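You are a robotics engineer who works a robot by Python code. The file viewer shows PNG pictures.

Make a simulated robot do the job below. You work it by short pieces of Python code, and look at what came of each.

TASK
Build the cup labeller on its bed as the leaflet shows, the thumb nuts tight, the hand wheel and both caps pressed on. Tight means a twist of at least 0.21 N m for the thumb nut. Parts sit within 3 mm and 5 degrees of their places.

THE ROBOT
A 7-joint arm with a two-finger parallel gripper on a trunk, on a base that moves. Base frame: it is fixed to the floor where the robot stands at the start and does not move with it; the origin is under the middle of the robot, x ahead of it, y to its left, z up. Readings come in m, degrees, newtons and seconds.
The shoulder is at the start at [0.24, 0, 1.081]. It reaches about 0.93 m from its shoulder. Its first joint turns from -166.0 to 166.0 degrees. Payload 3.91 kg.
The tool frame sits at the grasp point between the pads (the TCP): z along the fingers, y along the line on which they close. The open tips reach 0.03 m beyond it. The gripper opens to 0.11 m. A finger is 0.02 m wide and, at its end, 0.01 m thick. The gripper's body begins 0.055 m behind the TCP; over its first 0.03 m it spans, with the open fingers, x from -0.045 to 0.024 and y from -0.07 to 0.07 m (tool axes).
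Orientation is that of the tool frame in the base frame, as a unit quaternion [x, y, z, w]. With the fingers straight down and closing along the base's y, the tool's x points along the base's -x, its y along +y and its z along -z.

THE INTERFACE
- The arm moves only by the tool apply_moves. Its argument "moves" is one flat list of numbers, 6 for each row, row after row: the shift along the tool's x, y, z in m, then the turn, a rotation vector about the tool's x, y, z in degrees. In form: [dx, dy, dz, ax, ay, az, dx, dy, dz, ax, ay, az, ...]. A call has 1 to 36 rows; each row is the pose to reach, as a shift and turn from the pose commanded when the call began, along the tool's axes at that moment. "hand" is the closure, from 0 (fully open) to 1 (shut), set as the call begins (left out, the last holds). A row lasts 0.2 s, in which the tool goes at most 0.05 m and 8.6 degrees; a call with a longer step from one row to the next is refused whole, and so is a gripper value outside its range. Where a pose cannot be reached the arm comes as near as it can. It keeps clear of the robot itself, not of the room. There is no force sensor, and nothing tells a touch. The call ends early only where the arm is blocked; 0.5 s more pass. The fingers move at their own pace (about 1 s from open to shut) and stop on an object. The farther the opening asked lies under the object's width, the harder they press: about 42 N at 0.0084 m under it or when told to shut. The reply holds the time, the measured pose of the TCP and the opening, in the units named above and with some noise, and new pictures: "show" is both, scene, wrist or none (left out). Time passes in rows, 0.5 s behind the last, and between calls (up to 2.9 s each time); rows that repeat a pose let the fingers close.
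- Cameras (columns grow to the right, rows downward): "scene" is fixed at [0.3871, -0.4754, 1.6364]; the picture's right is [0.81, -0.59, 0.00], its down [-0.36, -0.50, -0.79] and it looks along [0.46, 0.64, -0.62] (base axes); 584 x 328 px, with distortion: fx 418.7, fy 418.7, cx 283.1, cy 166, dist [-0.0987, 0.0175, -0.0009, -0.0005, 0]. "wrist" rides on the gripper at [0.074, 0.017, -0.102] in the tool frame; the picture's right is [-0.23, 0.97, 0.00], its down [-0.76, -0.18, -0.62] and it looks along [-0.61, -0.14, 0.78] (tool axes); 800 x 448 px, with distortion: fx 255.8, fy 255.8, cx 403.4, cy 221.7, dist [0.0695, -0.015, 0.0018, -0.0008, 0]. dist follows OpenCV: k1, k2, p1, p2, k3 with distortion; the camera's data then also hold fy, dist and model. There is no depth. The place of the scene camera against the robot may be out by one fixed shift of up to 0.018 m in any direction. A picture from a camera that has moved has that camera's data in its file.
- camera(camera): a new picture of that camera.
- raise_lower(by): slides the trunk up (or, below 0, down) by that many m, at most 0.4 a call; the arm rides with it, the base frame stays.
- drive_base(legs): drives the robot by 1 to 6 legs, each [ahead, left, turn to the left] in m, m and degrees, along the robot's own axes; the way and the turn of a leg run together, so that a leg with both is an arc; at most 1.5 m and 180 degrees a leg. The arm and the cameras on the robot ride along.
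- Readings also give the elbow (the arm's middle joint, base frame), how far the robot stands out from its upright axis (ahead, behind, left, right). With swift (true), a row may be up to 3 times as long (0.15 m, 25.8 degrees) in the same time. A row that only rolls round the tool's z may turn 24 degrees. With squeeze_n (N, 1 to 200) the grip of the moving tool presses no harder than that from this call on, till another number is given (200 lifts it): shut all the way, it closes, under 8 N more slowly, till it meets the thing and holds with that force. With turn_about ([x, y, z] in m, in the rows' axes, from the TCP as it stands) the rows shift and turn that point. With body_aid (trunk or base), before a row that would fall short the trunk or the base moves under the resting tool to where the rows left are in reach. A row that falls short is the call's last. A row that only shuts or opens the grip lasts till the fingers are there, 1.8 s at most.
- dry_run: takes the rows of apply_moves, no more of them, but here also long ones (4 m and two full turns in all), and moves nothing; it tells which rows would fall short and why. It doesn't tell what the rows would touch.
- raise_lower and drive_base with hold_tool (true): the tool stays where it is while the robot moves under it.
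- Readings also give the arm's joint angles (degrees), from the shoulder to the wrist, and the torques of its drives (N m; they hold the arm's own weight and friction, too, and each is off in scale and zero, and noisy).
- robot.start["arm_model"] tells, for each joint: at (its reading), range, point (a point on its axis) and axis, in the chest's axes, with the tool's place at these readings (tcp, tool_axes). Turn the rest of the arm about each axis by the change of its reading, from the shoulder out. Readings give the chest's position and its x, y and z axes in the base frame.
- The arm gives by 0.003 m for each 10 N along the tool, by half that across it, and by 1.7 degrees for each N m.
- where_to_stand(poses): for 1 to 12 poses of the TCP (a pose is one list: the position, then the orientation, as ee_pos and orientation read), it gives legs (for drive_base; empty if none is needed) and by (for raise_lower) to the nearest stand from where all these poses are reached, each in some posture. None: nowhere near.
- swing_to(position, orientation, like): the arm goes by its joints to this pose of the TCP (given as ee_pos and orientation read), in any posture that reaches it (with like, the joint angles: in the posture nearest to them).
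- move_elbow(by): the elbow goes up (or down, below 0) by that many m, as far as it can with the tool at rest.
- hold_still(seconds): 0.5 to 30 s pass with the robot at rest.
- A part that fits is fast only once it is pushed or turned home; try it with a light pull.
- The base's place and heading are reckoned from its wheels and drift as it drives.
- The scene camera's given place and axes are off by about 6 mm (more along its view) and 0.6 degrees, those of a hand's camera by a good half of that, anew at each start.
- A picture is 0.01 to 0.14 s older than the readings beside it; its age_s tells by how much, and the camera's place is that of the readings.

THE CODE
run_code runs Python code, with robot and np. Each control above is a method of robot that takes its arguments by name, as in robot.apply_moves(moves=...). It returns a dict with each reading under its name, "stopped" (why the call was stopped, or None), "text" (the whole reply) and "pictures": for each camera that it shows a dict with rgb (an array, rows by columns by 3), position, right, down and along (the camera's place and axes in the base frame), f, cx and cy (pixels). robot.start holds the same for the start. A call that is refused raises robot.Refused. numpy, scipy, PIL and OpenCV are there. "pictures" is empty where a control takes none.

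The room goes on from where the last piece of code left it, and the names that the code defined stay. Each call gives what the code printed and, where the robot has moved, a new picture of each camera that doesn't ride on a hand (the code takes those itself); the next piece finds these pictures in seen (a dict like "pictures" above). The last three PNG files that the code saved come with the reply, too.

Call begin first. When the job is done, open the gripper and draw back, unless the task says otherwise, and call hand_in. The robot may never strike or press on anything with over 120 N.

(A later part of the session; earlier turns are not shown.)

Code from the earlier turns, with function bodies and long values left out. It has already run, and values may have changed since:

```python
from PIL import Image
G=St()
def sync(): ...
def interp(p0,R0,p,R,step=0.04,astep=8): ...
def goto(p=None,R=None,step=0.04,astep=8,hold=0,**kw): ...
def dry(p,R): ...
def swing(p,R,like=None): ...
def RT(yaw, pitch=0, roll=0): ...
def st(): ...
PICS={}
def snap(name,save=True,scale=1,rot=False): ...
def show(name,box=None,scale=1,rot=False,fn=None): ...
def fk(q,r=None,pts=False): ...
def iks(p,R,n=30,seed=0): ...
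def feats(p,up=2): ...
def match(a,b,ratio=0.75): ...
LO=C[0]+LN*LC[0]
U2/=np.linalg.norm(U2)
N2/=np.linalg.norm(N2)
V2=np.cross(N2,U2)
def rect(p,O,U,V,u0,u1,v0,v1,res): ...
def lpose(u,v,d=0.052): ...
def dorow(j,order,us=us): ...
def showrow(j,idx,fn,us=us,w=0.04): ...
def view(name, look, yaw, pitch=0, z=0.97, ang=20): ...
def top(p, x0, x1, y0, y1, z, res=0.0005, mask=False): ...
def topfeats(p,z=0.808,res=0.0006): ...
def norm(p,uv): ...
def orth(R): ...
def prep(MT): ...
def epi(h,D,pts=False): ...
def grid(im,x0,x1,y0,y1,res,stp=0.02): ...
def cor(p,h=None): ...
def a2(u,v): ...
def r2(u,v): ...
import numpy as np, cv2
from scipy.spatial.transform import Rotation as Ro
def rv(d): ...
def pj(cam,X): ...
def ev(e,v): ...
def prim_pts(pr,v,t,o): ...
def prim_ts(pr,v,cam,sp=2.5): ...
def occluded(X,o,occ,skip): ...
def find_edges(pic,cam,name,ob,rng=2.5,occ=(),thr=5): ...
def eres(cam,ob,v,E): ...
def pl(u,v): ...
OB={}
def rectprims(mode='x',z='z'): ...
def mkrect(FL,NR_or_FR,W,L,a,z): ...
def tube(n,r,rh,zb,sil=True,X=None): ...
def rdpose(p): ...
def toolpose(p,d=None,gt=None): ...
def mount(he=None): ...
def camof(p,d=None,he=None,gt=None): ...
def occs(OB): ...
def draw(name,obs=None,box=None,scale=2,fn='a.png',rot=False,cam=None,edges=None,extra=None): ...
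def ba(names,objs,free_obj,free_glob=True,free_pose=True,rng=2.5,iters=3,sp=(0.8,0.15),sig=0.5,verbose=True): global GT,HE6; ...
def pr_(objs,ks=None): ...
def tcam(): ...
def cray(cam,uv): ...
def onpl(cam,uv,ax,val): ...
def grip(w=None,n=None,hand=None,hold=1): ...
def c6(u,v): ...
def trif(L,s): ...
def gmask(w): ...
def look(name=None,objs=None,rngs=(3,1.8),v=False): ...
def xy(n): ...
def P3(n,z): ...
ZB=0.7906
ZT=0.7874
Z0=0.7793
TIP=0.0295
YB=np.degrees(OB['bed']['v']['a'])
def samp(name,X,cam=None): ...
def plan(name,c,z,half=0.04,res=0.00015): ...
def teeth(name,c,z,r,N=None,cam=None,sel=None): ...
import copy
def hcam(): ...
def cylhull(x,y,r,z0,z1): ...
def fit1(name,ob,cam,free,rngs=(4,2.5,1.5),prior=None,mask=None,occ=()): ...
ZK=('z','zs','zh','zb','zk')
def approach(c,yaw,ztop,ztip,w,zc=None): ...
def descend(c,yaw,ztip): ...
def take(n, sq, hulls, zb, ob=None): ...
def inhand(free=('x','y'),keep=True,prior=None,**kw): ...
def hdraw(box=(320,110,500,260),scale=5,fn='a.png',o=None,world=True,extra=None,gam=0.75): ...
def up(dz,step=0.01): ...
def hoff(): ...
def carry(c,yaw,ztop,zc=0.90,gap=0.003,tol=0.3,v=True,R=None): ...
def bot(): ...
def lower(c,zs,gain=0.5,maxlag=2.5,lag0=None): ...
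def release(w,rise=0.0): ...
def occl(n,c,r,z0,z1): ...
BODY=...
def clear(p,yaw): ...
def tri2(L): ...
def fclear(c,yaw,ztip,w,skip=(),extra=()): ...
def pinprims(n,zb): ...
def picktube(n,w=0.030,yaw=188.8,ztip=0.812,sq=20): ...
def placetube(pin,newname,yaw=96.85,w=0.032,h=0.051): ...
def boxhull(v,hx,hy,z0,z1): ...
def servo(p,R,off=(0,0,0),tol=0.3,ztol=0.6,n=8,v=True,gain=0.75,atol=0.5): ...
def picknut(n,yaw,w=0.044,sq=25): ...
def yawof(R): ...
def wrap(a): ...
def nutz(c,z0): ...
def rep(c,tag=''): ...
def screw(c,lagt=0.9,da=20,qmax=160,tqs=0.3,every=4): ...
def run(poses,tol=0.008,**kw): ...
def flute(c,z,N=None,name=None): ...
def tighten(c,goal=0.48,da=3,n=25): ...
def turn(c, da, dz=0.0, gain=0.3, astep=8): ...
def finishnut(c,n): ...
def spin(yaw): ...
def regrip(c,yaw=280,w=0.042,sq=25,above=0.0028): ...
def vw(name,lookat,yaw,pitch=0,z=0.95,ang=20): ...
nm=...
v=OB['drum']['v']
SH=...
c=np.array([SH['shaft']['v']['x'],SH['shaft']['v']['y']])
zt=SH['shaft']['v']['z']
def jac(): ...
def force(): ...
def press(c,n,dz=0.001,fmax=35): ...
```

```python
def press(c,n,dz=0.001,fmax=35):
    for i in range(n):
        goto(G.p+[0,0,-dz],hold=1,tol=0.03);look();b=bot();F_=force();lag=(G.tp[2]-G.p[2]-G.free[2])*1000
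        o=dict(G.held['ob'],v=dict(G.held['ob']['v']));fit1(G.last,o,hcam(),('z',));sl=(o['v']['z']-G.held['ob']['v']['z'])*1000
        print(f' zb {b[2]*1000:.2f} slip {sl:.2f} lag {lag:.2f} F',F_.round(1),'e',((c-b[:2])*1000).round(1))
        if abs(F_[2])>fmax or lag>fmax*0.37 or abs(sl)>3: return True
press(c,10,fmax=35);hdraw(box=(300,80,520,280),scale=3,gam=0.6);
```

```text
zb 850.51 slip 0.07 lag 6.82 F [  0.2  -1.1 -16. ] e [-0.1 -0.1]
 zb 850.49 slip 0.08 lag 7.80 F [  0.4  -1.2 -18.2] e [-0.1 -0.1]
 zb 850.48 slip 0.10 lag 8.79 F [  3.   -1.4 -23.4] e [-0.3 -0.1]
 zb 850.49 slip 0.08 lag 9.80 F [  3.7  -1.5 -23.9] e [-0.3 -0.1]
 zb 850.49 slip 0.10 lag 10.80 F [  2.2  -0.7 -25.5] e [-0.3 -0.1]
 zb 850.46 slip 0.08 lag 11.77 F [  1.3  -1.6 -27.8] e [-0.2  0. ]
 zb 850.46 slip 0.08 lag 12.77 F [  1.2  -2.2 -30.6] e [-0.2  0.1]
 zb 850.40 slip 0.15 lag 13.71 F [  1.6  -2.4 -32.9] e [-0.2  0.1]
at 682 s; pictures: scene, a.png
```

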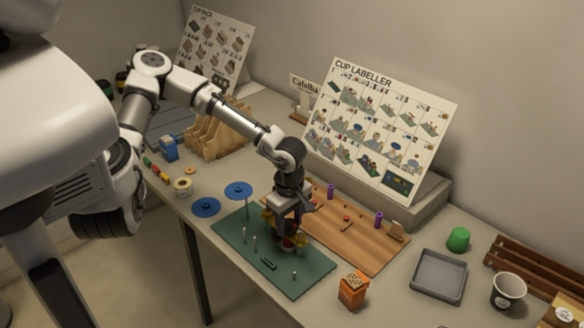

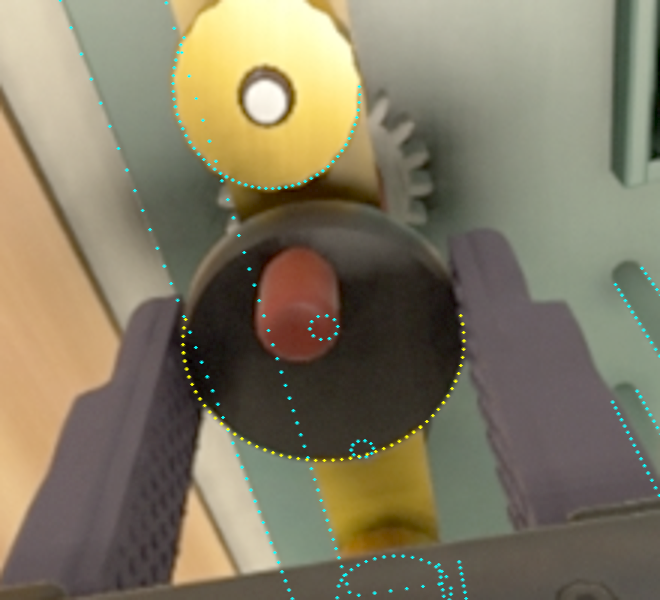

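```python
lag=G.tp[2]-G.p[2]-G.free[2];goto(G.p+[0,0,lag],step=0.004,hold=1,tol=0.03)
press(c,5,dz=-0.001,fmax=8)
```

```text
zb 850.45 slip 0.17 lag -0.95 F [-1.2  1.4  0.4] e [ 0.2 -0.4]
 zb 851.12 slip 0.16 lag -1.28 F [-0.5  0.9  1.8] e [ 0.2 -0.3]
 zb 851.14 slip 0.16 lag -2.26 F [0.2 0.6 5.1] e [ 0.2 -0.3]
 zb 851.15 slip 0.17 lag -3.25 F [0.1 0.9 9.7] e [ 0.1 -0.3]
at 685 s; pictures: scene
```

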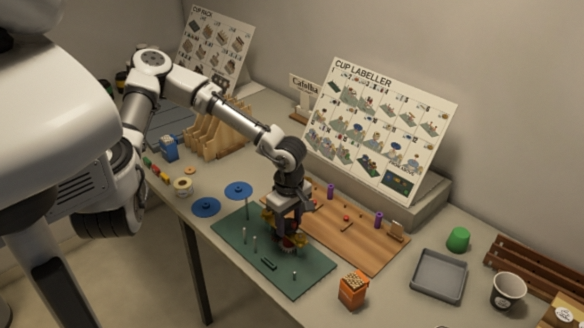

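```python
goto(G.p+[0,0,-0.004],hold=1);press(c,2,dz=0.004,fmax=25)
lag=G.tp[2]-G.p[2]-G.free[2];goto(G.p+[0,0,lag-0.0005],step=0.004,hold=1,tol=0.03)
release(0.066);goto(G.p+[0,0,0.07],step=0.02,hold=1)
o=G.gone;o['v'].update(x=c[0],y=c[1],z=o['v']['z']+0.8505-Z0);o['occ']=lambda v:(v['x'],v['y'],v['r'],v['z']-0.012,v['z']);OB['wheel']=o;OB['drum']['prims']=[]
occl('o_knob',c+0.018*np.array([np.sin(np.radians(YB)),-np.cos(np.radians(YB))]),0.0065,0.875,0.895)
look();o2=copy.deepcopy(o);print(fit1(G.last,o2,camof(PICS[G.last]),('z',)),o2['v'])
i1=hdraw(box=(290,20,530,260),scale=3,fn=None)
goto([0.80,0.30,0.96],RT(250,0));vw('H6',(0.77,0.60,0.79),250,0,z=0.95,ang=28);st()
show('H6',box=(150,0,650,300),scale=2.4,rot=True,fn='b.png');Image.fromarray(i1).save('a.png')
```

```text
zb 850.43 slip 0.16 lag 4.03 F [ 0.2 -0.4 -7.9] e [-0.3 -0.2]
 zb 850.44 slip 0.17 lag 8.05 F [ -0.8   0.1 -17.6] e [-0.2 -0.3]
(50, 0.13, array([0.31])) {'x': np.float64(0.8331219267819319), 'y': np.float64(0.14081813291632583), 'z': np.float64(0.8749010281030565), 'r': np.float64(0.025303478852302174)}
H6 [0.7355 0.5425 0.95  ] (263, 0.13, array([0.18, 0.21, 0.25])) [-0.9 -0.9  0.3 -0.   0.1 -0. ]
t 692.7 pos [0.7348 0.5427 0.9486] err [-0.6661  0.1957 -1.4   ] aerr [-0.51 -0.08 -0.11] w 0.0656 
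 q [-96.4, 103.4, 102.2, 101.6, -101.6, -75.6, -64.9] tq [0.58, 19.05, -10.13, -1.27, 0.1, -0.1, 0.02] elbow [0.3887, 0.4806, 1.2355]
at 693 s; pictures: scene, b.png, a.png
```

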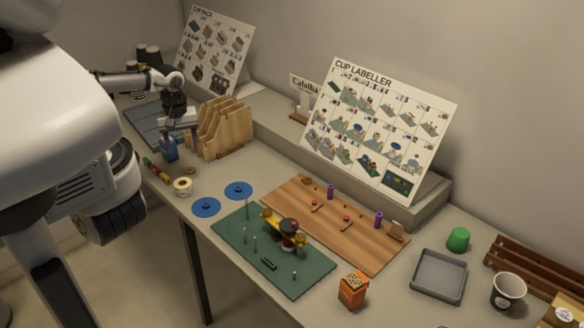

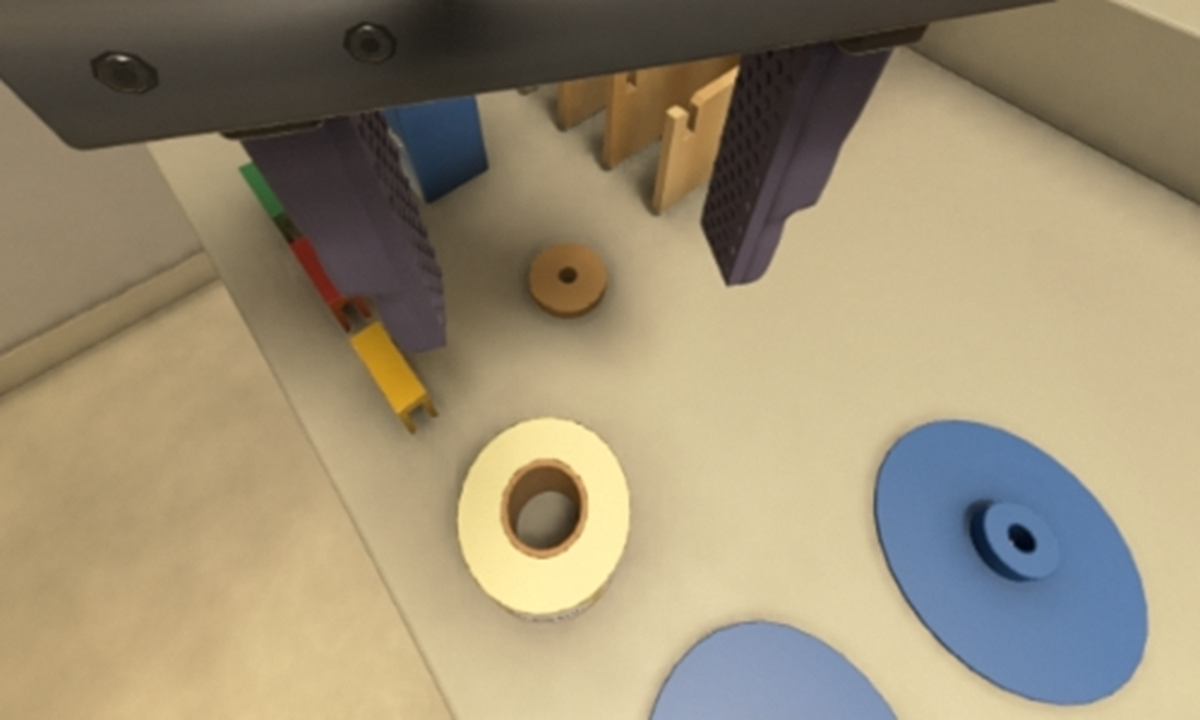

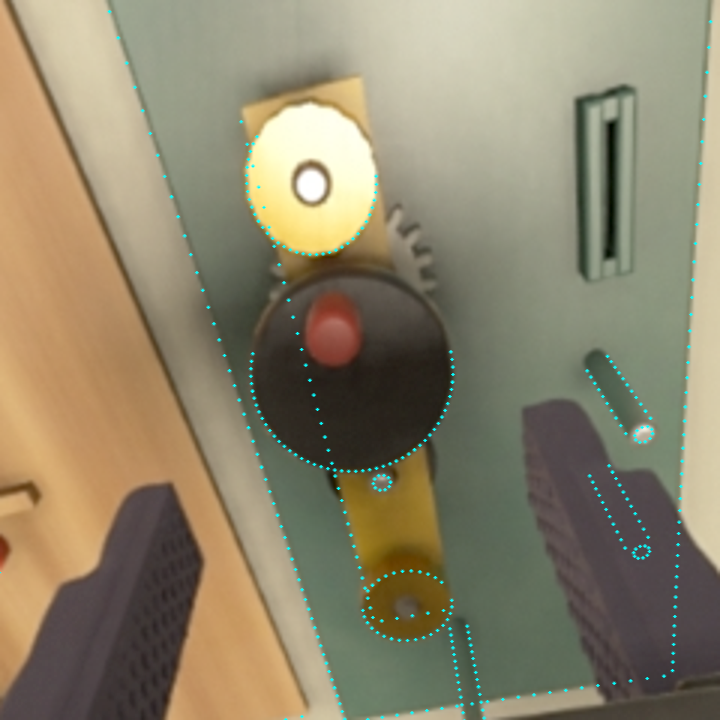

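```python
h0=lambda u,v:(800-u/2-.5,300-v/2-.5);h6=lambda u,v:(650-u/2.4-.5,300-v/2.4-.5)
tri2([('H0',h0(398,286)),('H6',h6(674,112))])
cam=camof(PICS['H0'])
for uv in((425,190),(400,123)):
    o_,d=cray(cam,h0(*uv));n=np.array([-0.12,0.993,0]);print('board',o_+d*((np.array([0.833,0.624,0])-o_)@n)/(d@n))
cam=camof(PICS['H6'])
for uv in((428,203),(488,168),(412,433),(437,415)): print(onpl(cam,h6(*uv),2,Z0))
cam=camof(PICS['H0']);b0=onpl(cam,h0(241,527),2,Z0);print(b0)
for uv in((45,505),(115,482),(30,468)):
    o_,d=cray(cam,h0(*uv));print([ (o_+d*(z-o_[2])/d[2]).round(3) for z in(0.85,0.87,0.89)])
show('H6',box=(400,0,800,448),scale=1.5,rot=True,fn='a.png')
```

```text
[831.1 617.1 861.7] [0.1, 0.1]
board [0.8828 0.63   0.8527]
board [0.9001 0.6321 0.879 ]
[0.7329 0.6942 0.7793]
[0.7718 0.6988 0.7793]
[0.678  0.5856 0.7793]
[0.6898 0.5867 0.7793]
[0.7715 0.6981 0.7793]
[array([0.773, 0.702, 0.85 ]), array([0.769, 0.68 , 0.87 ]), array([0.765, 0.657, 0.89 ])]
[array([0.777, 0.685, 0.85 ]), array([0.773, 0.665, 0.87 ]), array([0.768, 0.644, 0.89 ])]
[array([0.784, 0.714, 0.85 ]), array([0.779, 0.691, 0.87 ]), array([0.774, 0.667, 0.89 ])]
at 693 s; pictures: a.png
```

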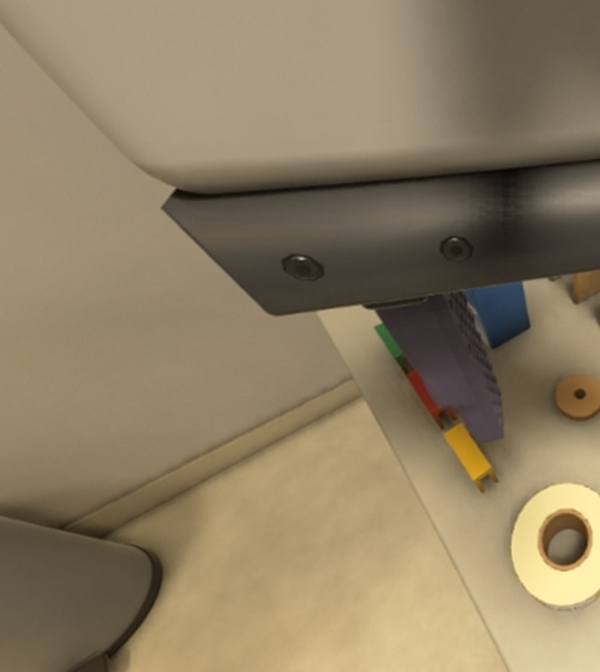

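```python
c=xy('washer');grip(0.052,n=200)
goto(np.r_[c,0.94],RT(195,0));st();goto(np.r_[c,0.86],hold=1);servo(np.r_[c,0.86],RT(195,0),tol=0.6,ztol=1);i1=draw(G.last,fn=None,scale=1.5,rot=True)
Image.fromarray(i1).save('a.png')
```

```text
t 695.3 pos [0.7721 0.609  0.9394] err [ 1.4478 -0.6277 -0.6   ] aerr [-0.57 -0.07  0.29] w 0.0523 
 q [-88.8, 97.4, 100.7, 83.1, -99.2, -80.4, -0.9] tq [1.05, 21.17, -10.36, -0.67, 0.15, -0.11, 0.04] elbow [0.4345, 0.4882, 1.1985]
 servo 2 [0.4  0.11 0.88] [0.24 0.03 0.09] (384, 0.16, array([0.08, 0.08, 0.16]))
at 697 s; pictures: scene, a.png
```

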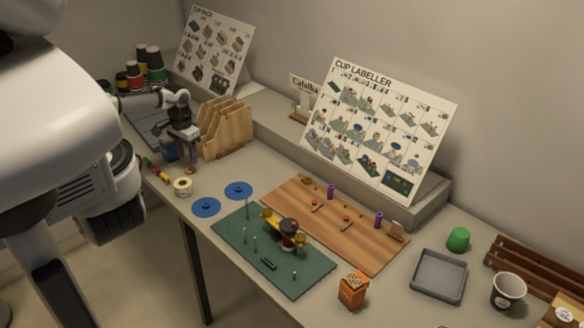

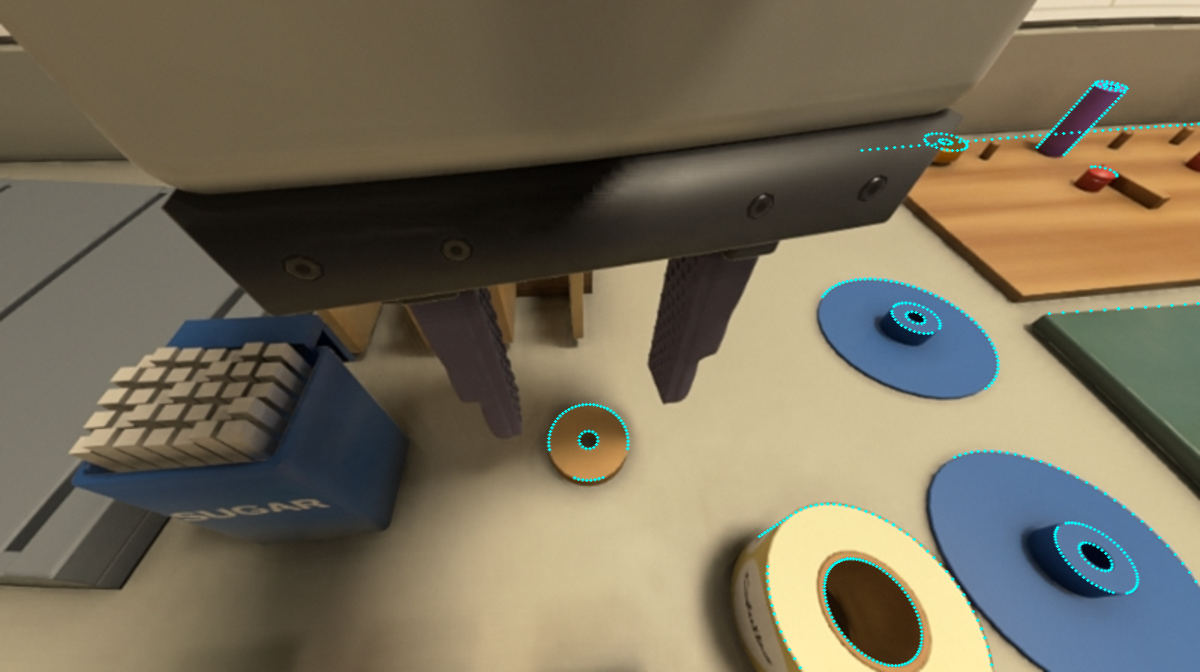

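```python
G.tq0=np.array(G.r['joint torques'])
goto(G.p+[0,0,-0.035],step=0.008,hold=1);look();print(force())
descend(c,195,Z0+0.0015);print(force())
take('washer',20,[(0.0195,Z0,0.788)],Z0);inhand(keep=False);i1=hdraw(box=(340,120,480,240),scale=4,fn=None)
up(0.03);look();inhand();inhand(('x','y','z','tx','ty'),keep=False,prior=dict(tx=30,ty=30));i2=hdraw(box=(340,120,480,240),scale=4,fn=None);goto(G.p+[0,0,0.11],step=0.02)
Image.fromarray(np.hstack([i1,i2])).save('a.png')
```

```text
[ 0.0236  0.0205 -0.9275]
 servo 5 [-0.34  0.02  0.16] [ 0.2  -0.03  0.07] (318, 0.17, array([0.06, 0.08, 0.11]))
[-0.2582 -0.2434  0.0914]
closed w 0.0364 tool moved [ 0.   -0.15 -0.19] expected in hand [  0.29  -0.18 -22.  ]
 inhand x=0.28 y=0.05 (62, 0.21, array([0.1 , 0.14]))
 inhand x=0.27 y=0.09 (62, 0.17, array([0.1 , 0.14]))
 inhand x=0.72 y=0.07 z=-21.25 tx=-0.32 ty=6.60 (62, 0.09, array([ 0.75,  0.19,  1.32, 21.67, 16.31]))
at 707 s; pictures: scene, a.png
```

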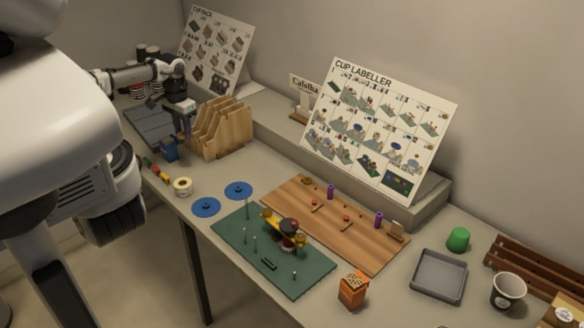

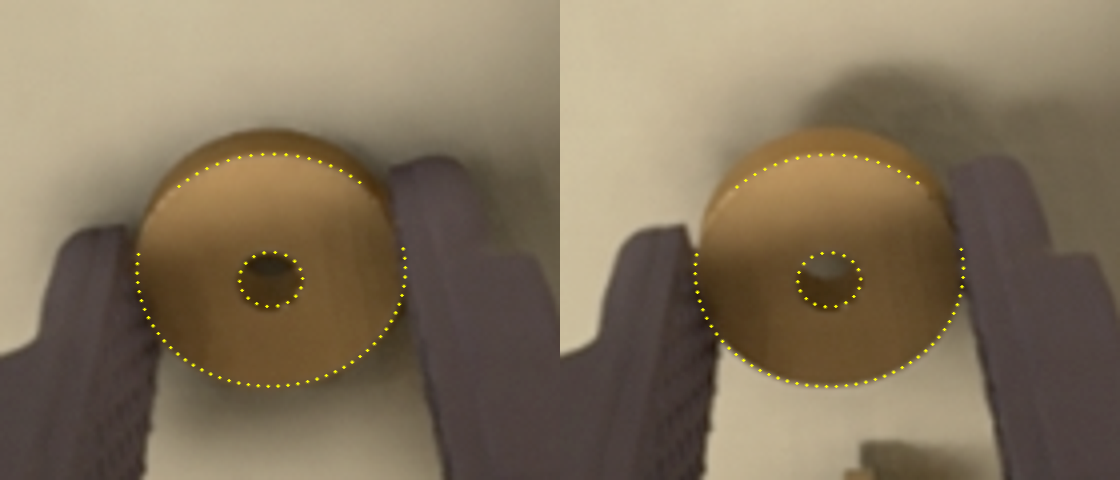

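```python
OB['tall']['v']['rt']=0.003;OB['tall']['fix']=['rt']
nm=[k for k in PICS if k.startswith('v') and 'mask' in PICS[k] and np.linalg.norm(PICS[k]['cmd'][0][:2]-xy('studL'))<0.005][::6]+['S1','S2','S5','S6','S9','S10','S13','S14','S16','S17']
for rng in(3,2,1.5): ba(nm,{'tall':OB['tall']},['tall'],free_glob=False,free_pose=False,rng=rng,iters=2,verbose=False)
pr_(OB,['tall'])
c=xy('tall');zt=OB['tall']['v']['z']
goto([0.78,0.45,0.95],RT(150,0));carry(c,96.85,zt,zc=0.91);inhand(keep=False);G.tq0=np.array(G.r['joint torques'])
ok=lower(c,[zt+0.001,zt-0.002,zt-0.005,zt-0.012,0.848,0.834,0.82,0.808,0.799,0.7955],gain=0.35);print(force());hdraw(box=(300,90,520,290),scale=3);
```

```text
tall x=799.8±0.02 y=292.8±0.02 z=874.7±0.06 r=3.9±0.02 rt=3.0
 servo 1 [ 0.12 -0.21 -0.57] [-0.05  0.04 -0.16] (278, 0.19, array([0.14, 0.2 , 0.18]))
 inhand x=0.19 y=0.13 (62, 0.25, array([0.1 , 0.14]))
  z 875.7 lag 0.77 rlag -1.02 e [ 0.21 -0.2 ] (273, 0.17) 0.0363 [15.6, -9.64, 0.01]
  z 872.7 lag 0.15 rlag -0.52 e [ 0.19 -0.03] (264, 0.16) 0.0363 [15.53, -9.73, 0.31]
  z 869.7 lag 0.43 rlag 0.48 e [ 0.28 -0.05] (254, 0.18) 0.0363 [15.45, -9.65, 0.21]
  z 862.7 lag 0.66 rlag 0.28 e [-0.09 -0.35] (236, 0.14) 0.0363 [15.8, -9.85, 0.14]
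  z 848.0 lag 0.26 rlag 0.00 e [-0.15  0.11] (176, 0.15) 0.0363 [15.92, -9.81, 0.48]
  z 834.0 lag 0.58 rlag 0.10 e [-0.6   0.34] (141, 0.14) 0.0363 [15.58, -9.39, 0.43]
  z 820.0 lag 0.60 rlag 0.60 e [-0.    0.82] (134, 0.15) 0.0363 [15.61, -9.45, 1.15]
  z 808.0 lag 0.71 rlag -0.70 e [-0.18  0.15] (118, 0.15) 0.0363 [15.87, -9.72, 1.19]
  z 799.0 lag 0.97 rlag 0.10 e [-0.12  0.16] (104, 0.18) 0.0363 [16.86, -9.98, 1.61]
  z 795.5 lag 0.49 rlag 0.00 e [0.17 0.42] (98, 0.14) 0.0363 [15.77, -9.37, 1.81]
[-0.6808 -0.7814  0.3285]
at 721 s; pictures: scene, a.png
```

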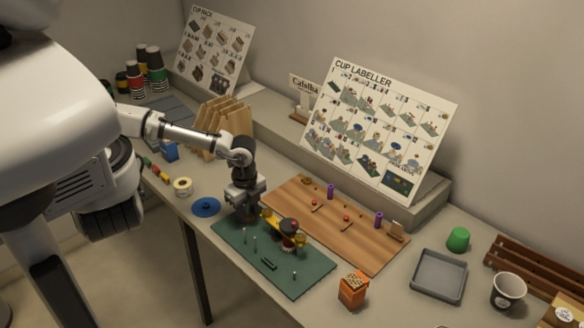

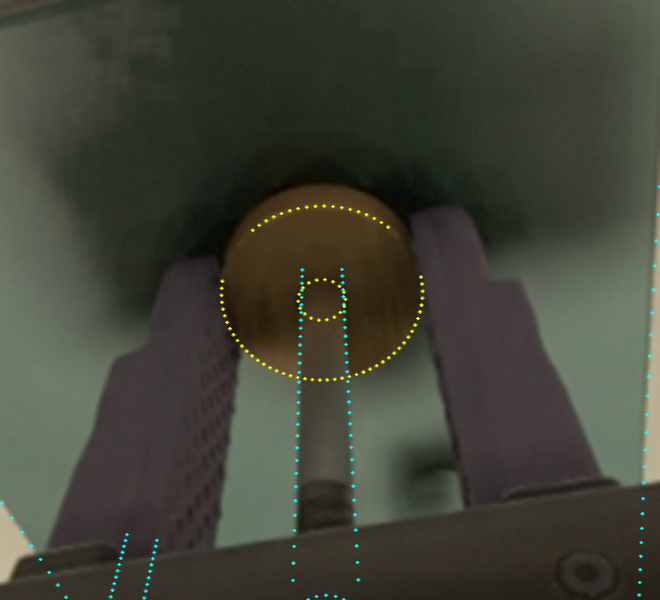

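```python
ok=lower(c,[0.7915],gain=0.3,lag0=G.lag0+0.0005);print(force())
release(0.052);goto(G.p+[0,0,0.11],step=0.02,hold=1)
o=G.gone;o['v'].update(x=c[0],y=c[1],z=ZB+0.0087);o['prims']=[('circ','r','z','x')];look();print(fit1(G.last,o,camof(PICS[G.last]),('x','y','z'),prior=dict(x=.3,y=.3)),o['v']);OB['washer']=o;pinprims('tall',ZB+0.011)
i0=hdraw(box=(330,40,490,200),scale=3,fn=None)
def pickdisc(n,yaw):
    c=xy(n);v=OB[n]['v'];approach(c,yaw,0.795,None,0.040);descend(c,yaw,0.7838)
    take(n,25,[(0.046,Z0,0.782),(0.0125,0.782,0.794)],Z0-0.0003)
    h=G.held['ob'];h['prims']=[('circ','r','z','far'),('circ','rh','zh','all'),('circ','rb','zh','x'),('circ','r','z','near')][:3]
    inhand(keep=False);up(0.03);look();inhand();inhand(('x','y','tx','ty'),keep=False,prior=dict(tx=30,ty=30));return hdraw(box=(290,70,530,270),scale=2.4,fn=None)
i1=pickdisc('disc1',188);Image.fromarray(np.hstack([i0,i1])).save('a.png')
```

```text
z 791.5 lag -0.27 rlag 0.10 e [ 0.14 -0.09] (96, 0.16) 0.0363 [16.08, -9.63, 1.24]
[-0.7551 -0.1445  1.014 ]
(29, 0.16, array([0.19, 0.29, 0.98])) {'x': np.float64(0.7996741363299705), 'y': np.float64(0.2928166411417836), 'z': np.float64(0.7994531937777364), 'r': np.float64(0.01883306851325486), 'rh': np.float64(0.004445896746979196)}
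 servo 2 [-0.07 -0.48  0.19] [-0.19 -0.11  0.03] (262, 0.3, array([0.08, 0.1 , 0.15]))
 servo 3 [ 0.27 -0.29 -0.06] [-0.19 -0.06  0.01] (248, 0.3, array([0.08, 0.09, 0.14]))
closed w 0.0228 tool moved [ 0.05 -0.01  0.02] expected in hand [ -0.24   0.42 -31.43]
 inhand x=-0.40 y=0.08 (83, 0.28, array([0.13, 0.1 ]))
 inhand x=-0.44 y=0.16 (83, 0.42, array([0.13, 0.11]))
 inhand x=-0.49 y=0.12 tx=-8.34 ty=-4.95 (82, 0.31, array([0.13, 0.12, 6.38, 8.49]))
at 735 s; pictures: scene, a.png
```

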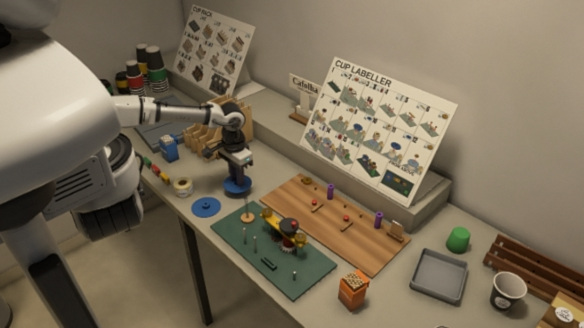

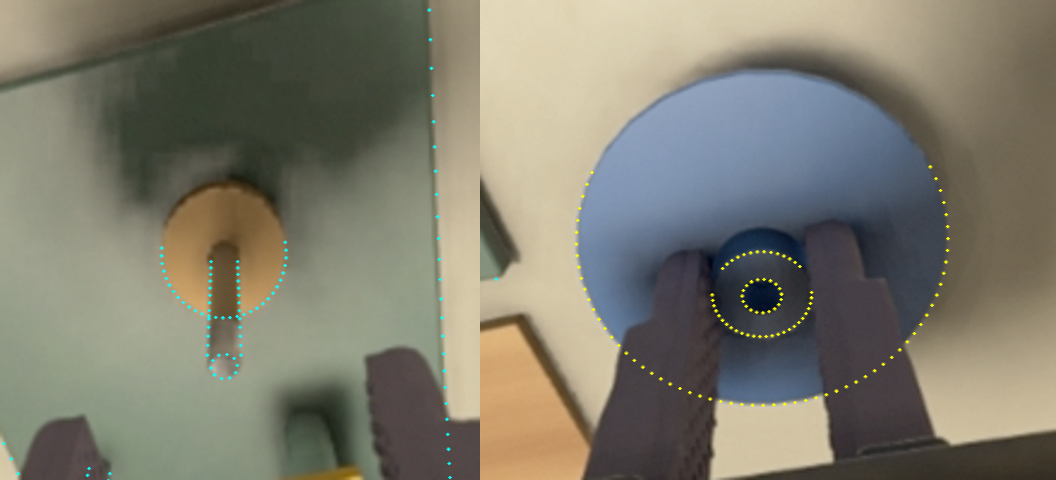

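```python
G.held['ob']['v']['y']=0.0001
c=xy('tall');ZW=ZB+0.0088
carry(c,188,zt,zc=0.90);inhand(keep=False);G.tq0=np.array(G.r['joint torques'])
ok=lower(c,[zt+0.001,zt-0.002,zt-0.005,zt-0.012,0.848,0.834,0.82,0.808,ZW+0.003,ZW+0.0004],gain=0.35);print(force());inhand(('x','y','z','tx','ty'),keep=False,prior=dict(tx=30,ty=30))
def placed(n,c,dz,prims=None):
    o=G.gone;v=o['v'];v.update(x=c[0],y=c[1])
    for k in ZK:
        if k in v: v[k]+=dz
    if prims is not None: o['prims']=prims
    OB.pop(n,None);look();o2=copy.deepcopy(o);o2['v'].update(tx=0.,ty=0.);q=fit1(G.last,o2,camof(PICS[G.last]),('x','y','z','tx','ty'),prior=dict(x=.3,y=.3,tx=30,ty=30));print('placed',n,{k:round(o2['v'][k]*1000,1) for k in('x','y','z','tx','ty')},'expected z',round(v['z']*1000,1),q);OB[n]=o
if ok:
    release(0.040);goto(G.p+[0,0,0.10],step=0.02,hold=1);del OB['washer'];pinprims('tall',ZW+0.017)
    placed('disc1',c,ZW-0.7789,[('circ','r','z','far')]);OB['disc1']['occ']=lambda v:(v['x'],v['y'],v['r']-0.001,v['z']-0.012,v['z']);hdraw(box=(270,0,550,240),scale=3)
```

```text
servo 7 [ 0.42 -0.03 -1.06] [ 0.16  0.06 -0.05] (387, 0.13, array([0.12, 0.12, 0.11]))
 inhand x=-0.50 y=0.15 (80, 0.43, array([0.14, 0.1 ]))
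  z 875.7 lag -0.25 rlag 0.89 e [ 0.53 -0.15] (400, 0.14) 0.0228 [15.61, -9.69, 0.28]
  z 872.7 lag -0.56 rlag -0.31 e [-0.42  0.63] (397, 0.15) 0.0228 [15.56, -9.57, 0.2]
  z 869.7 lag -0.90 rlag -0.41 e [ 0.52 -0.11] (396, 0.16) 0.0228 [16.0, -9.83, 0.52]
  z 862.7 lag -0.30 rlag 1.19 e [ 0.07 -0.68] (399, 0.15) 0.0228 [15.78, -9.75, 0.58]
  z 848.0 lag -1.11 rlag 1.01 e [-0.32  0.4 ] (426, 0.19) 0.0228 [16.23, -9.77, 0.86]
  z 834.0 lag -1.32 rlag -0.59 e [ 0.2 -0.2] (422, 0.19) 0.0228 [15.96, -9.71, 0.82]
  z 820.0 lag -1.32 rlag -0.19 e [0.22 0.09] (434, 0.24) 0.0228 [15.98, -9.75, 1.2]
  z 808.0 lag -1.25 rlag 0.91 e [-0.41 -0.01] (412, 0.27) 0.0228 [15.72, -9.43, 1.13]
  z 802.4 lag -0.83 rlag 0.61 e [-0.48 -0.12] (376, 0.27) 0.0228 [16.21, -9.55, 1.37]
  z 799.8 lag 0.56 rlag 2.21 e [-0.15  0.36] (377, 0.29) 0.0228 [15.71, -8.65, 1.11]
[-0.4933 -1.0358 -2.4862]
 inhand x=-0.56 y=0.11 z=-31.62 tx=-1.21 ty=-0.42 (67, 0.34, array([ 0.2 ,  0.14,  0.4 , 10.76, 10.07]))
placed disc1 {'x': np.float64(800.0), 'y': np.float64(292.9), 'z': np.float64(802.3), 'tx': np.float64(-7.5), 'ty': np.float64(1.2)} expected z 802.4 (59, 0.17, array([ 0.26,  0.2 ,  0.77, 22.03, 18.37]))
at 753 s; pictures: scene, a.png
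```

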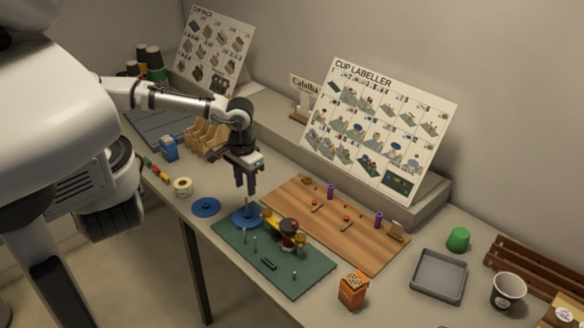

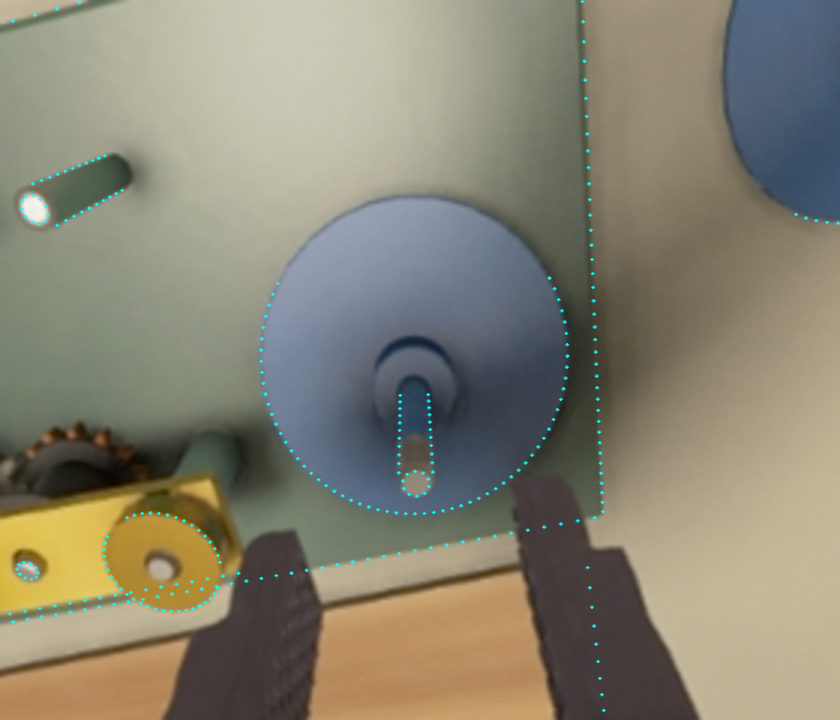

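```python
c=xy('roll');approach(c,188,0.82,None,0.072);descend(c,188,0.795)
take('roll',20,[(0.0295,Z0,0.8193)],Z0);h=G.held['ob'];h['v']['zb']=G.held['zb'];h['prims']=[('circ','r','z','x'),('circ','rh','z','all'),('circ','r','zb','near')]
inhand(keep=False);up(0.03);look();inhand();inhand(('x','y','tx','ty'),keep=False,prior=dict(tx=30,ty=30));hdraw(box=(290,90,530,290),scale=3);
```

```text
servo 2 [ 0.4  -0.06 -0.26] [0.13 0.09 0.  ] (380, 0.28, array([0.14, 0.09, 0.22]))
 servo 7 [ 0.47 -0.07 -0.  ] [ 0.03  0.07 -0.01] (334, 0.4, array([0.13, 0.08, 0.17]))
closed w 0.0574 tool moved [-0.13 -0.22 -0.  ] expected in hand [-0.45  0.14 -5.2 ]
 inhand x=-0.49 y=0.03 (128, 0.21, array([0.07, 0.11]))
 inhand x=-0.45 y=-0.02 (126, 0.22, array([0.07, 0.1 ]))
 inhand x=-0.45 y=-0.04 tx=-0.06 ty=-0.70 (126, 0.2, array([0.08, 0.14, 3.4 , 6.26]))
at 766 s; pictures: scene, a.png
```

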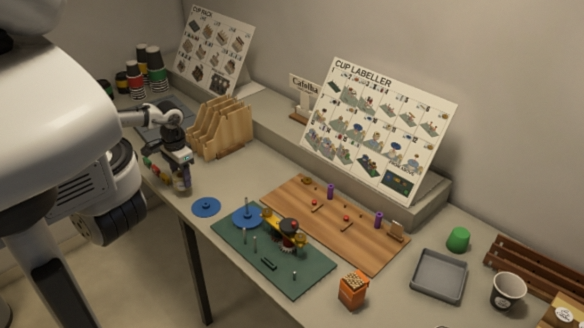

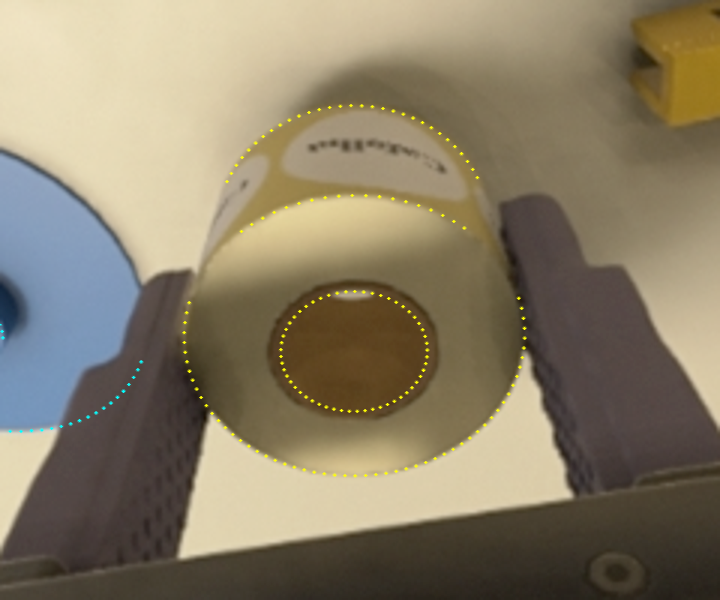

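```python
c=xy('disc1');ZD=ZW+0.003;zh=ZW+0.015
carry(c,135,zt,zc=0.90,tol=1.0)
goto(G.p+[0,0,zh+0.004-bot()[2]],step=0.01,hold=1);servo(np.r_[c,zh+0.0025],RT(135,0),hoff(),ztol=1,tol=0.3,n=10);G.tq0=np.array(G.r['joint torques'])
ok=lower(c,[zh+0.0005,zh-0.0015,zh-0.004,zh-0.008,ZD+0.0003],gain=0.35,maxlag=2);print(force());inhand(('x','y','z','tx','ty'),keep=False,prior=dict(tx=30,ty=30))
```

```text
servo 1 [-0.4  -0.11 -0.24] [ 0.2  -0.08 -0.21] (235, 0.15, array([0.15, 0.22, 0.19]))
 servo 9 [-0.1   0.96 -0.25] [-0.22  0.15  0.33] (157, 0.15, array([0.1 , 0.2 , 0.17]))
  z 814.9 lag 0.86 rlag 1.61 e [-0.08  0.72] (158, 0.16) 0.0574 [15.51, -9.01, 1.13]
  z 812.9 lag 2.80 rlag 3.51 e [-0.39  0.51] (159, 0.14) 0.0574 [15.43, -8.12, 0.62]
  HELD UP
[ 0.8619  0.6915 -5.2719]
 inhand x=-0.50 y=0.04 z=-5.09 tx=-7.17 ty=5.19 (137, 0.22, array([0.13, 0.1 , 0.18, 4.17, 4.98]))
at 778 s; pictures: scene
```

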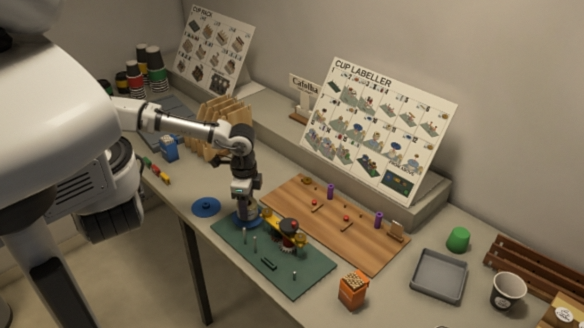

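```python
goto(G.p+[0,0,0.0045],hold=1);look();print(bot(),force())
for k in range(3):
    e=servo(np.r_[c,0.8172],RT(135,0),hoff(),ztol=1,tol=0.3,n=8,gain=0.55)
    if np.hypot(*e[:2])<0.35: break
G.tq0=np.array(G.r['joint torques'])
ok=lower(c,[0.8155,0.814,0.812,0.809,0.806,ZD+0.0008],gain=0.2,maxlag=2);print(force())
```

```text
[0.8001 0.2921 0.8175] [-0.64    0.1192  1.6782]
 servo 7 [-0.03 -0.68  0.22] [ 0.13 -0.07 -0.09] (156, 0.13, array([0.11, 0.25, 0.18]))
 servo 6 [-0.24  0.07  0.14] [ 0.08 -0.05 -0.09] (157, 0.13, array([0.11, 0.24, 0.18]))
  z 815.5 lag 0.17 rlag 0.36 e [-0.23 -0.04] (156, 0.14) 0.0574 [15.92, -9.97, 0.98]
  z 814.0 lag 0.39 rlag 0.76 e [-0.39 -0.05] (159, 0.11) 0.0574 [16.01, -9.82, 0.93]
  z 812.0 lag 0.48 rlag 0.26 e [-0.1  -0.29] (161, 0.12) 0.0574 [15.96, -9.79, 0.89]
  z 809.0 lag 0.05 rlag -1.04 e [-0.14 -0.2 ] (161, 0.12) 0.0574 [16.19, -9.8, 1.01]
  z 806.0 lag 0.06 rlag 0.36 e [-0.12 -0.15] (169, 0.18) 0.0574 [15.83, -9.85, 1.18]
  z 803.2 lag 0.44 rlag -0.14 e [-0.07 -0.16] (171, 0.16) 0.0574 [15.4, -9.21, 1.02]
[ 0.8582 -0.1179 -3.4084]
at 789 s; pictures: scene
```

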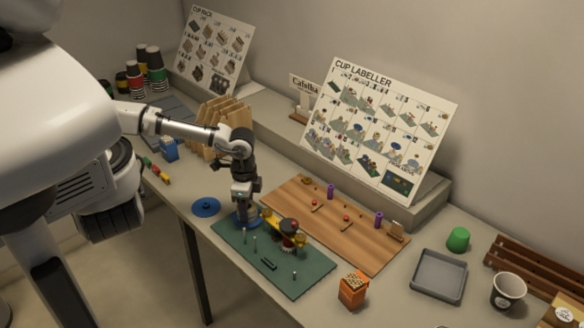

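```python
release(0.072);goto(G.p+[0,0,0.085],step=0.02,hold=1);pinprims('tall',ZD+0.042)
placed('roll',c,ZD-Z0,[('circ','r','z','x'),('circ','rh','z','all')]);OB['roll']['occ']=lambda v:(v['x'],v['y'],v['r'],v['z']-0.04,v['z']);i0=hdraw(box=(290,30,530,230),scale=2.4,fn=None)
i1=pickdisc('disc2',188);Image.fromarray(np.hstack([i0,i1])).save('a.png')
```

```text
placed roll {'x': np.float64(800.0), 'y': np.float64(293.1), 'z': np.float64(842.9), 'tx': np.float64(3.8), 'ty': np.float64(5.1)} expected z 842.4 (95, 0.22, array([ 0.17,  0.22,  0.66, 18.06, 18.16]))
 servo 2 [-0.44 -0.24  0.12] [ 0.18 -0.06 -0.2 ] (283, 0.26, array([0.15, 0.11, 0.2 ]))
 servo 2 [0.26 0.14 0.1 ] [ 0.13 -0.05 -0.22] (242, 0.31, array([0.15, 0.1 , 0.19]))
closed w 0.0227 tool moved [-0.09  0.18 -0.1 ] expected in hand [ -0.31  -0.16 -31.38]
 inhand x=-0.44 y=0.01 (79, 0.26, array([0.13, 0.11]))
 inhand x=-0.46 y=0.08 (81, 0.34, array([0.14, 0.11]))
 inhand x=-0.53 y=0.09 tx=-6.57 ty=-0.83 (79, 0.32, array([0.14, 0.12, 6.48, 8.49]))
at 801 s; pictures: scene, a.png
```

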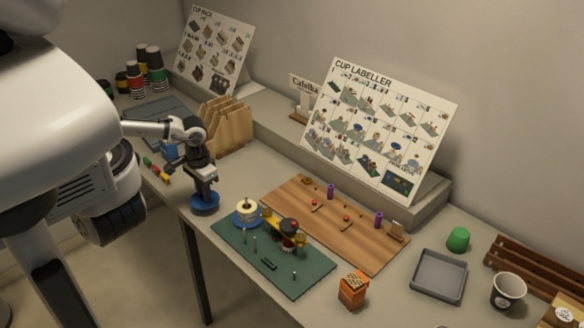

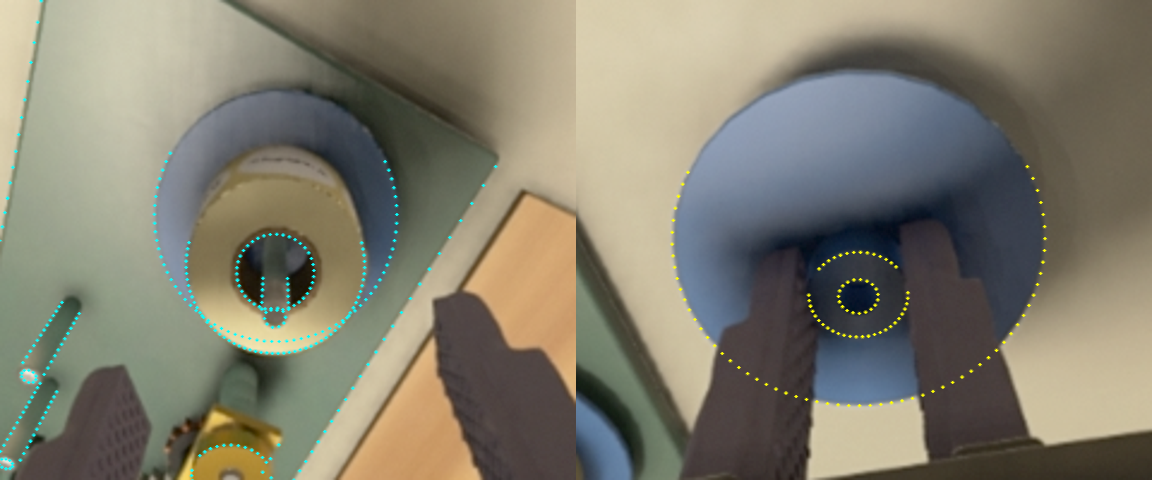

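```python
c=xy('tall');ZR=0.8427
carry(c,188,zt,zc=0.90);inhand(keep=False);G.tq0=np.array(G.r['joint torques'])
ok=lower(c,[zt+0.001,zt-0.002,zt-0.005,zt-0.012,0.852,ZR+0.003,ZR+0.0004],gain=0.35);print(force())
if ok:
    release(0.040);goto(G.p+[0,0,0.06],step=0.02,hold=1);OB['roll']['prims']=[];pinprims('tall',ZR+0.017)
    placed('disc2',c,ZR-0.7788,[('circ','r','z','far'),('circ','rb','zh','x')]);OB['disc2']['occ']=lambda v:(v['x'],v['y'],v['r']-0.001,v['z']-0.003,v['z']);i0=hdraw(box=(290,30,530,230),scale=2.4,fn=None)
    goto([0.99,0.32,0.93],RT(188,0));goto([1.02,0.322,0.885],hold=1);look('N0');i1=draw('N0',{},(330,60,530,260),2.4,None,rot=True)
    Image.fromarray(np.hstack([i0,i1,cv2.resize(plan('N0',xy('nutC'),0.801,0.04,0.0002),(480,480))])).save('a.png')
```

```text
servo 7 [ 0.6  -0.26 -0.27] [ 0.16 -0.15 -0.2 ] (347, 0.13, array([0.12, 0.12, 0.15]))
 inhand x=-0.52 y=0.15 (82, 0.42, array([0.14, 0.1 ]))
  z 875.7 lag 0.07 rlag 1.29 e [-0.23  0.36] (353, 0.14) 0.0227 [15.66, -9.67, 0.07]
  z 872.7 lag -0.11 rlag -0.21 e [ 0.41 -0.31] (354, 0.14) 0.0227 [15.75, -9.73, 0.48]
  z 869.7 lag -0.28 rlag 0.59 e [ 0.41 -0.15] (349, 0.14) 0.0227 [15.71, -9.73, 0.08]
  z 862.7 lag 0.09 rlag 0.69 e [-0.36 -0.31] (351, 0.13) 0.0227 [15.73, -9.88, 0.31]
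  z 852.0 lag -0.47 rlag -0.09 e [0.22 0.29] (366, 0.14) 0.0227 [15.76, -9.53, 0.74]
  z 845.7 lag -0.25 rlag -0.29 e [-0.49 -0.45] (378, 0.14) 0.0227 [15.62, -9.52, 0.19]
  z 843.1 lag 0.00 rlag 0.31 e [-0.4  -0.55] (380, 0.18) 0.0227 [15.7, -9.04, 0.22]
[ 0.6477  0.1222 -2.2546]
placed disc2 {'x': np.float64(799.9), 'y': np.float64(293.1), 'z': np.float64(845.3), 'tx': np.float64(-16.0), 'ty': np.float64(-14.7)} expected z 845.7 (73, 0.34, array([ 0.19,  0.15,  0.71, 12.97, 13.46]))
at 817 s; pictures: scene, a.png
```

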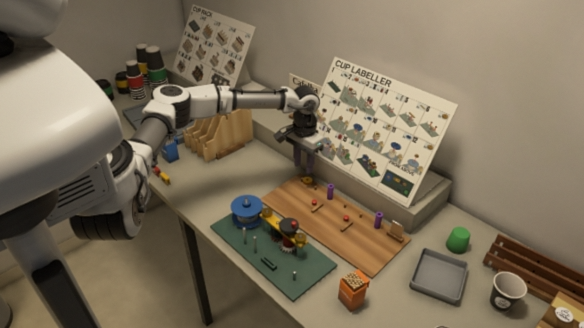

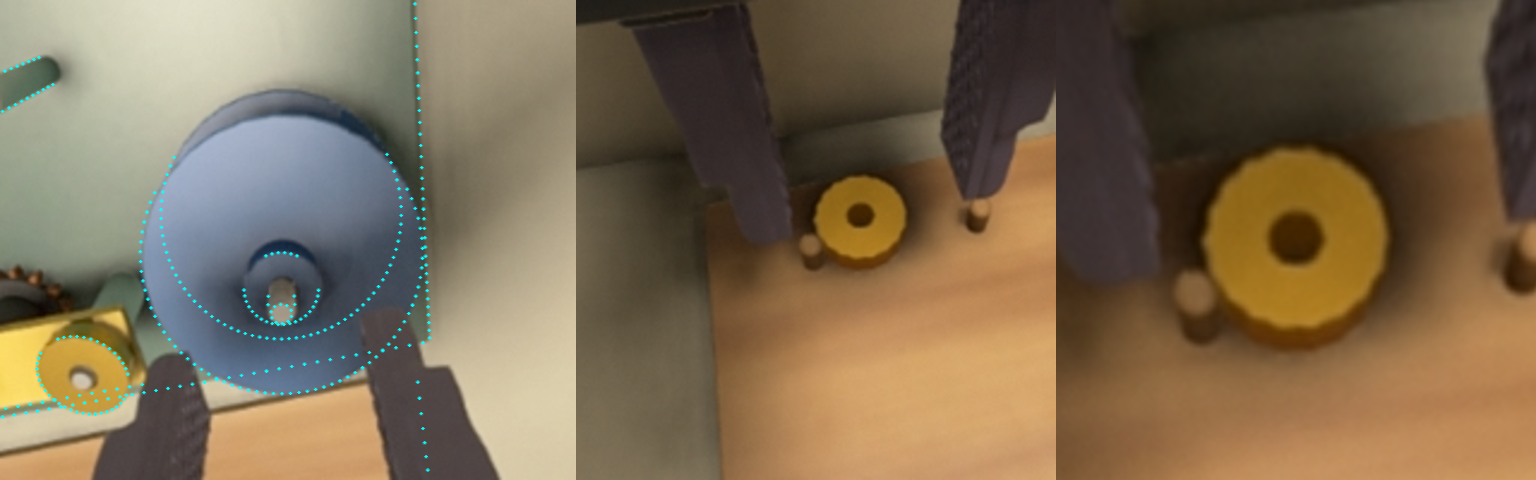

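```python
cam=camof(PICS['N0']);n0=lambda u,v:(530-u/2.4-.5,260-v/2.4-.5)
for uv in((5,168),(240,133),(355,112)): print(onpl(cam,n0(*uv),2,Z0))
ra_=onpl(camof(PICS['S23']),r2(690,531),2,Z0);print(ra_)
tri2([('S11',r2(90,357)),('S19',r2(1213,268))]);tri2([('S23',r2(611,482)),('S22',tuple(pj(camof(PICS['S22']),(LO+U2*0.38+V2*0.005)[None])[0]))])
print([ (onpl(camof(PICS['S23']),r2(*uv),0,x)).round(4) for uv in((672,478),) for x in(ra_[0],)])
FING=np.array([[x,s*y,z] for x in(-.0105,.0105) for s in(1,-1) for y,z in((.022,.0295),(.032,.0295),(.0375,.004),(.0375,-.04),(.046,-.045))])
RN=np.array([np.cos(np.radians(7.2)),np.sin(np.radians(7.2)),0])
def clear2(tip,yaw,pitch):
    R=RT(yaw,pitch);p=tip-R@[0,0,TIP];X=BODY@R.T+p;Y=np.vstack([FING@R.T+p,X]);Y=Y[Y[:,2]<0.868]
    return round(float(((X-LO)@N2).min()*1000)),round(float(((ra_-Y)@RN).min()*1000))
for pt in(0,-12,-18,-24): print(pt,[clear2(P3('nutC',ZT+0.005),y,pt) for y in(140,146,152)])
```

```text
[1.0823 0.4295 0.7793]
[1.0913 0.3388 0.7793]
[1.0982 0.2903 0.7793]
[ 1.1386 -0.0182  0.7793]
[1081.3  417.6  867.3] [0.9, 0.9]
[1127.5    2.9  877.5] [0.21, 0.21]
[array([ 1.1386, -0.0191,  0.8554])]
0 [(-20, 13), (-18, 15), (-16, 18)]
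-12 [(-5, 23), (-2, 25), (1, 27)]
-18 [(2, 23), (5, 25), (9, 27)]
-24 [(8, 23), (12, 25), (17, 27)]
at 817 s; pictures: none, as the robot has not moved
```

```python
grip(0.042,n=200)
c=xy('nutC');Rt=RT(147,-25);tip=np.r_[c,ZT+0.006]-0.0025*np.array([np.cos(np.radians(147)),np.sin(np.radians(147)),0]);tof=np.array([0,0,TIP])
goto([1.0,0.33,0.90],RT(170,-10));goto(tip+[0,0,0.045]-Rt@tof,Rt,step=0.02,hold=1);servo(tip+[0,0,0.045],Rt,tof,tol=0.7,ztol=1);G.tq0=np.array(G.r['joint torques'])
goto(G.p+[0,0,-0.028],step=0.008,hold=1);servo(tip+[0,0,0.017],Rt,tof,tol=0.6,ztol=1);print(force());st()
hdraw(box=(290,60,530,260),scale=3,gam=0.6);
```

```text
servo 1 [-0.02  0.14  0.48] [0.08 0.14 0.21] (170, 0.23, array([0.18, 0.16, 0.17]))
 servo 2 [-0.19  0.33  0.64] [ 0.19 -0.22 -0.08] (141, 0.22, array([0.18, 0.17, 0.16]))
[ 0.3748  0.4175 -0.5479]
t 823.1 pos [1.0331 0.3286 0.8364] err [ 0.8614  1.085  -0.0495] aerr [-0.42  0.13  0.27] w 0.0418 
 q [-59.3, 79.6, 97.6, 81.0, -89.6, -57.4, 20.1] tq [1.37, 20.68, -10.62, 1.3, -0.04, 0.29, 0.08] elbow [0.6109, 0.4397, 1.086]
at 823 s; pictures: scene, a.png
```

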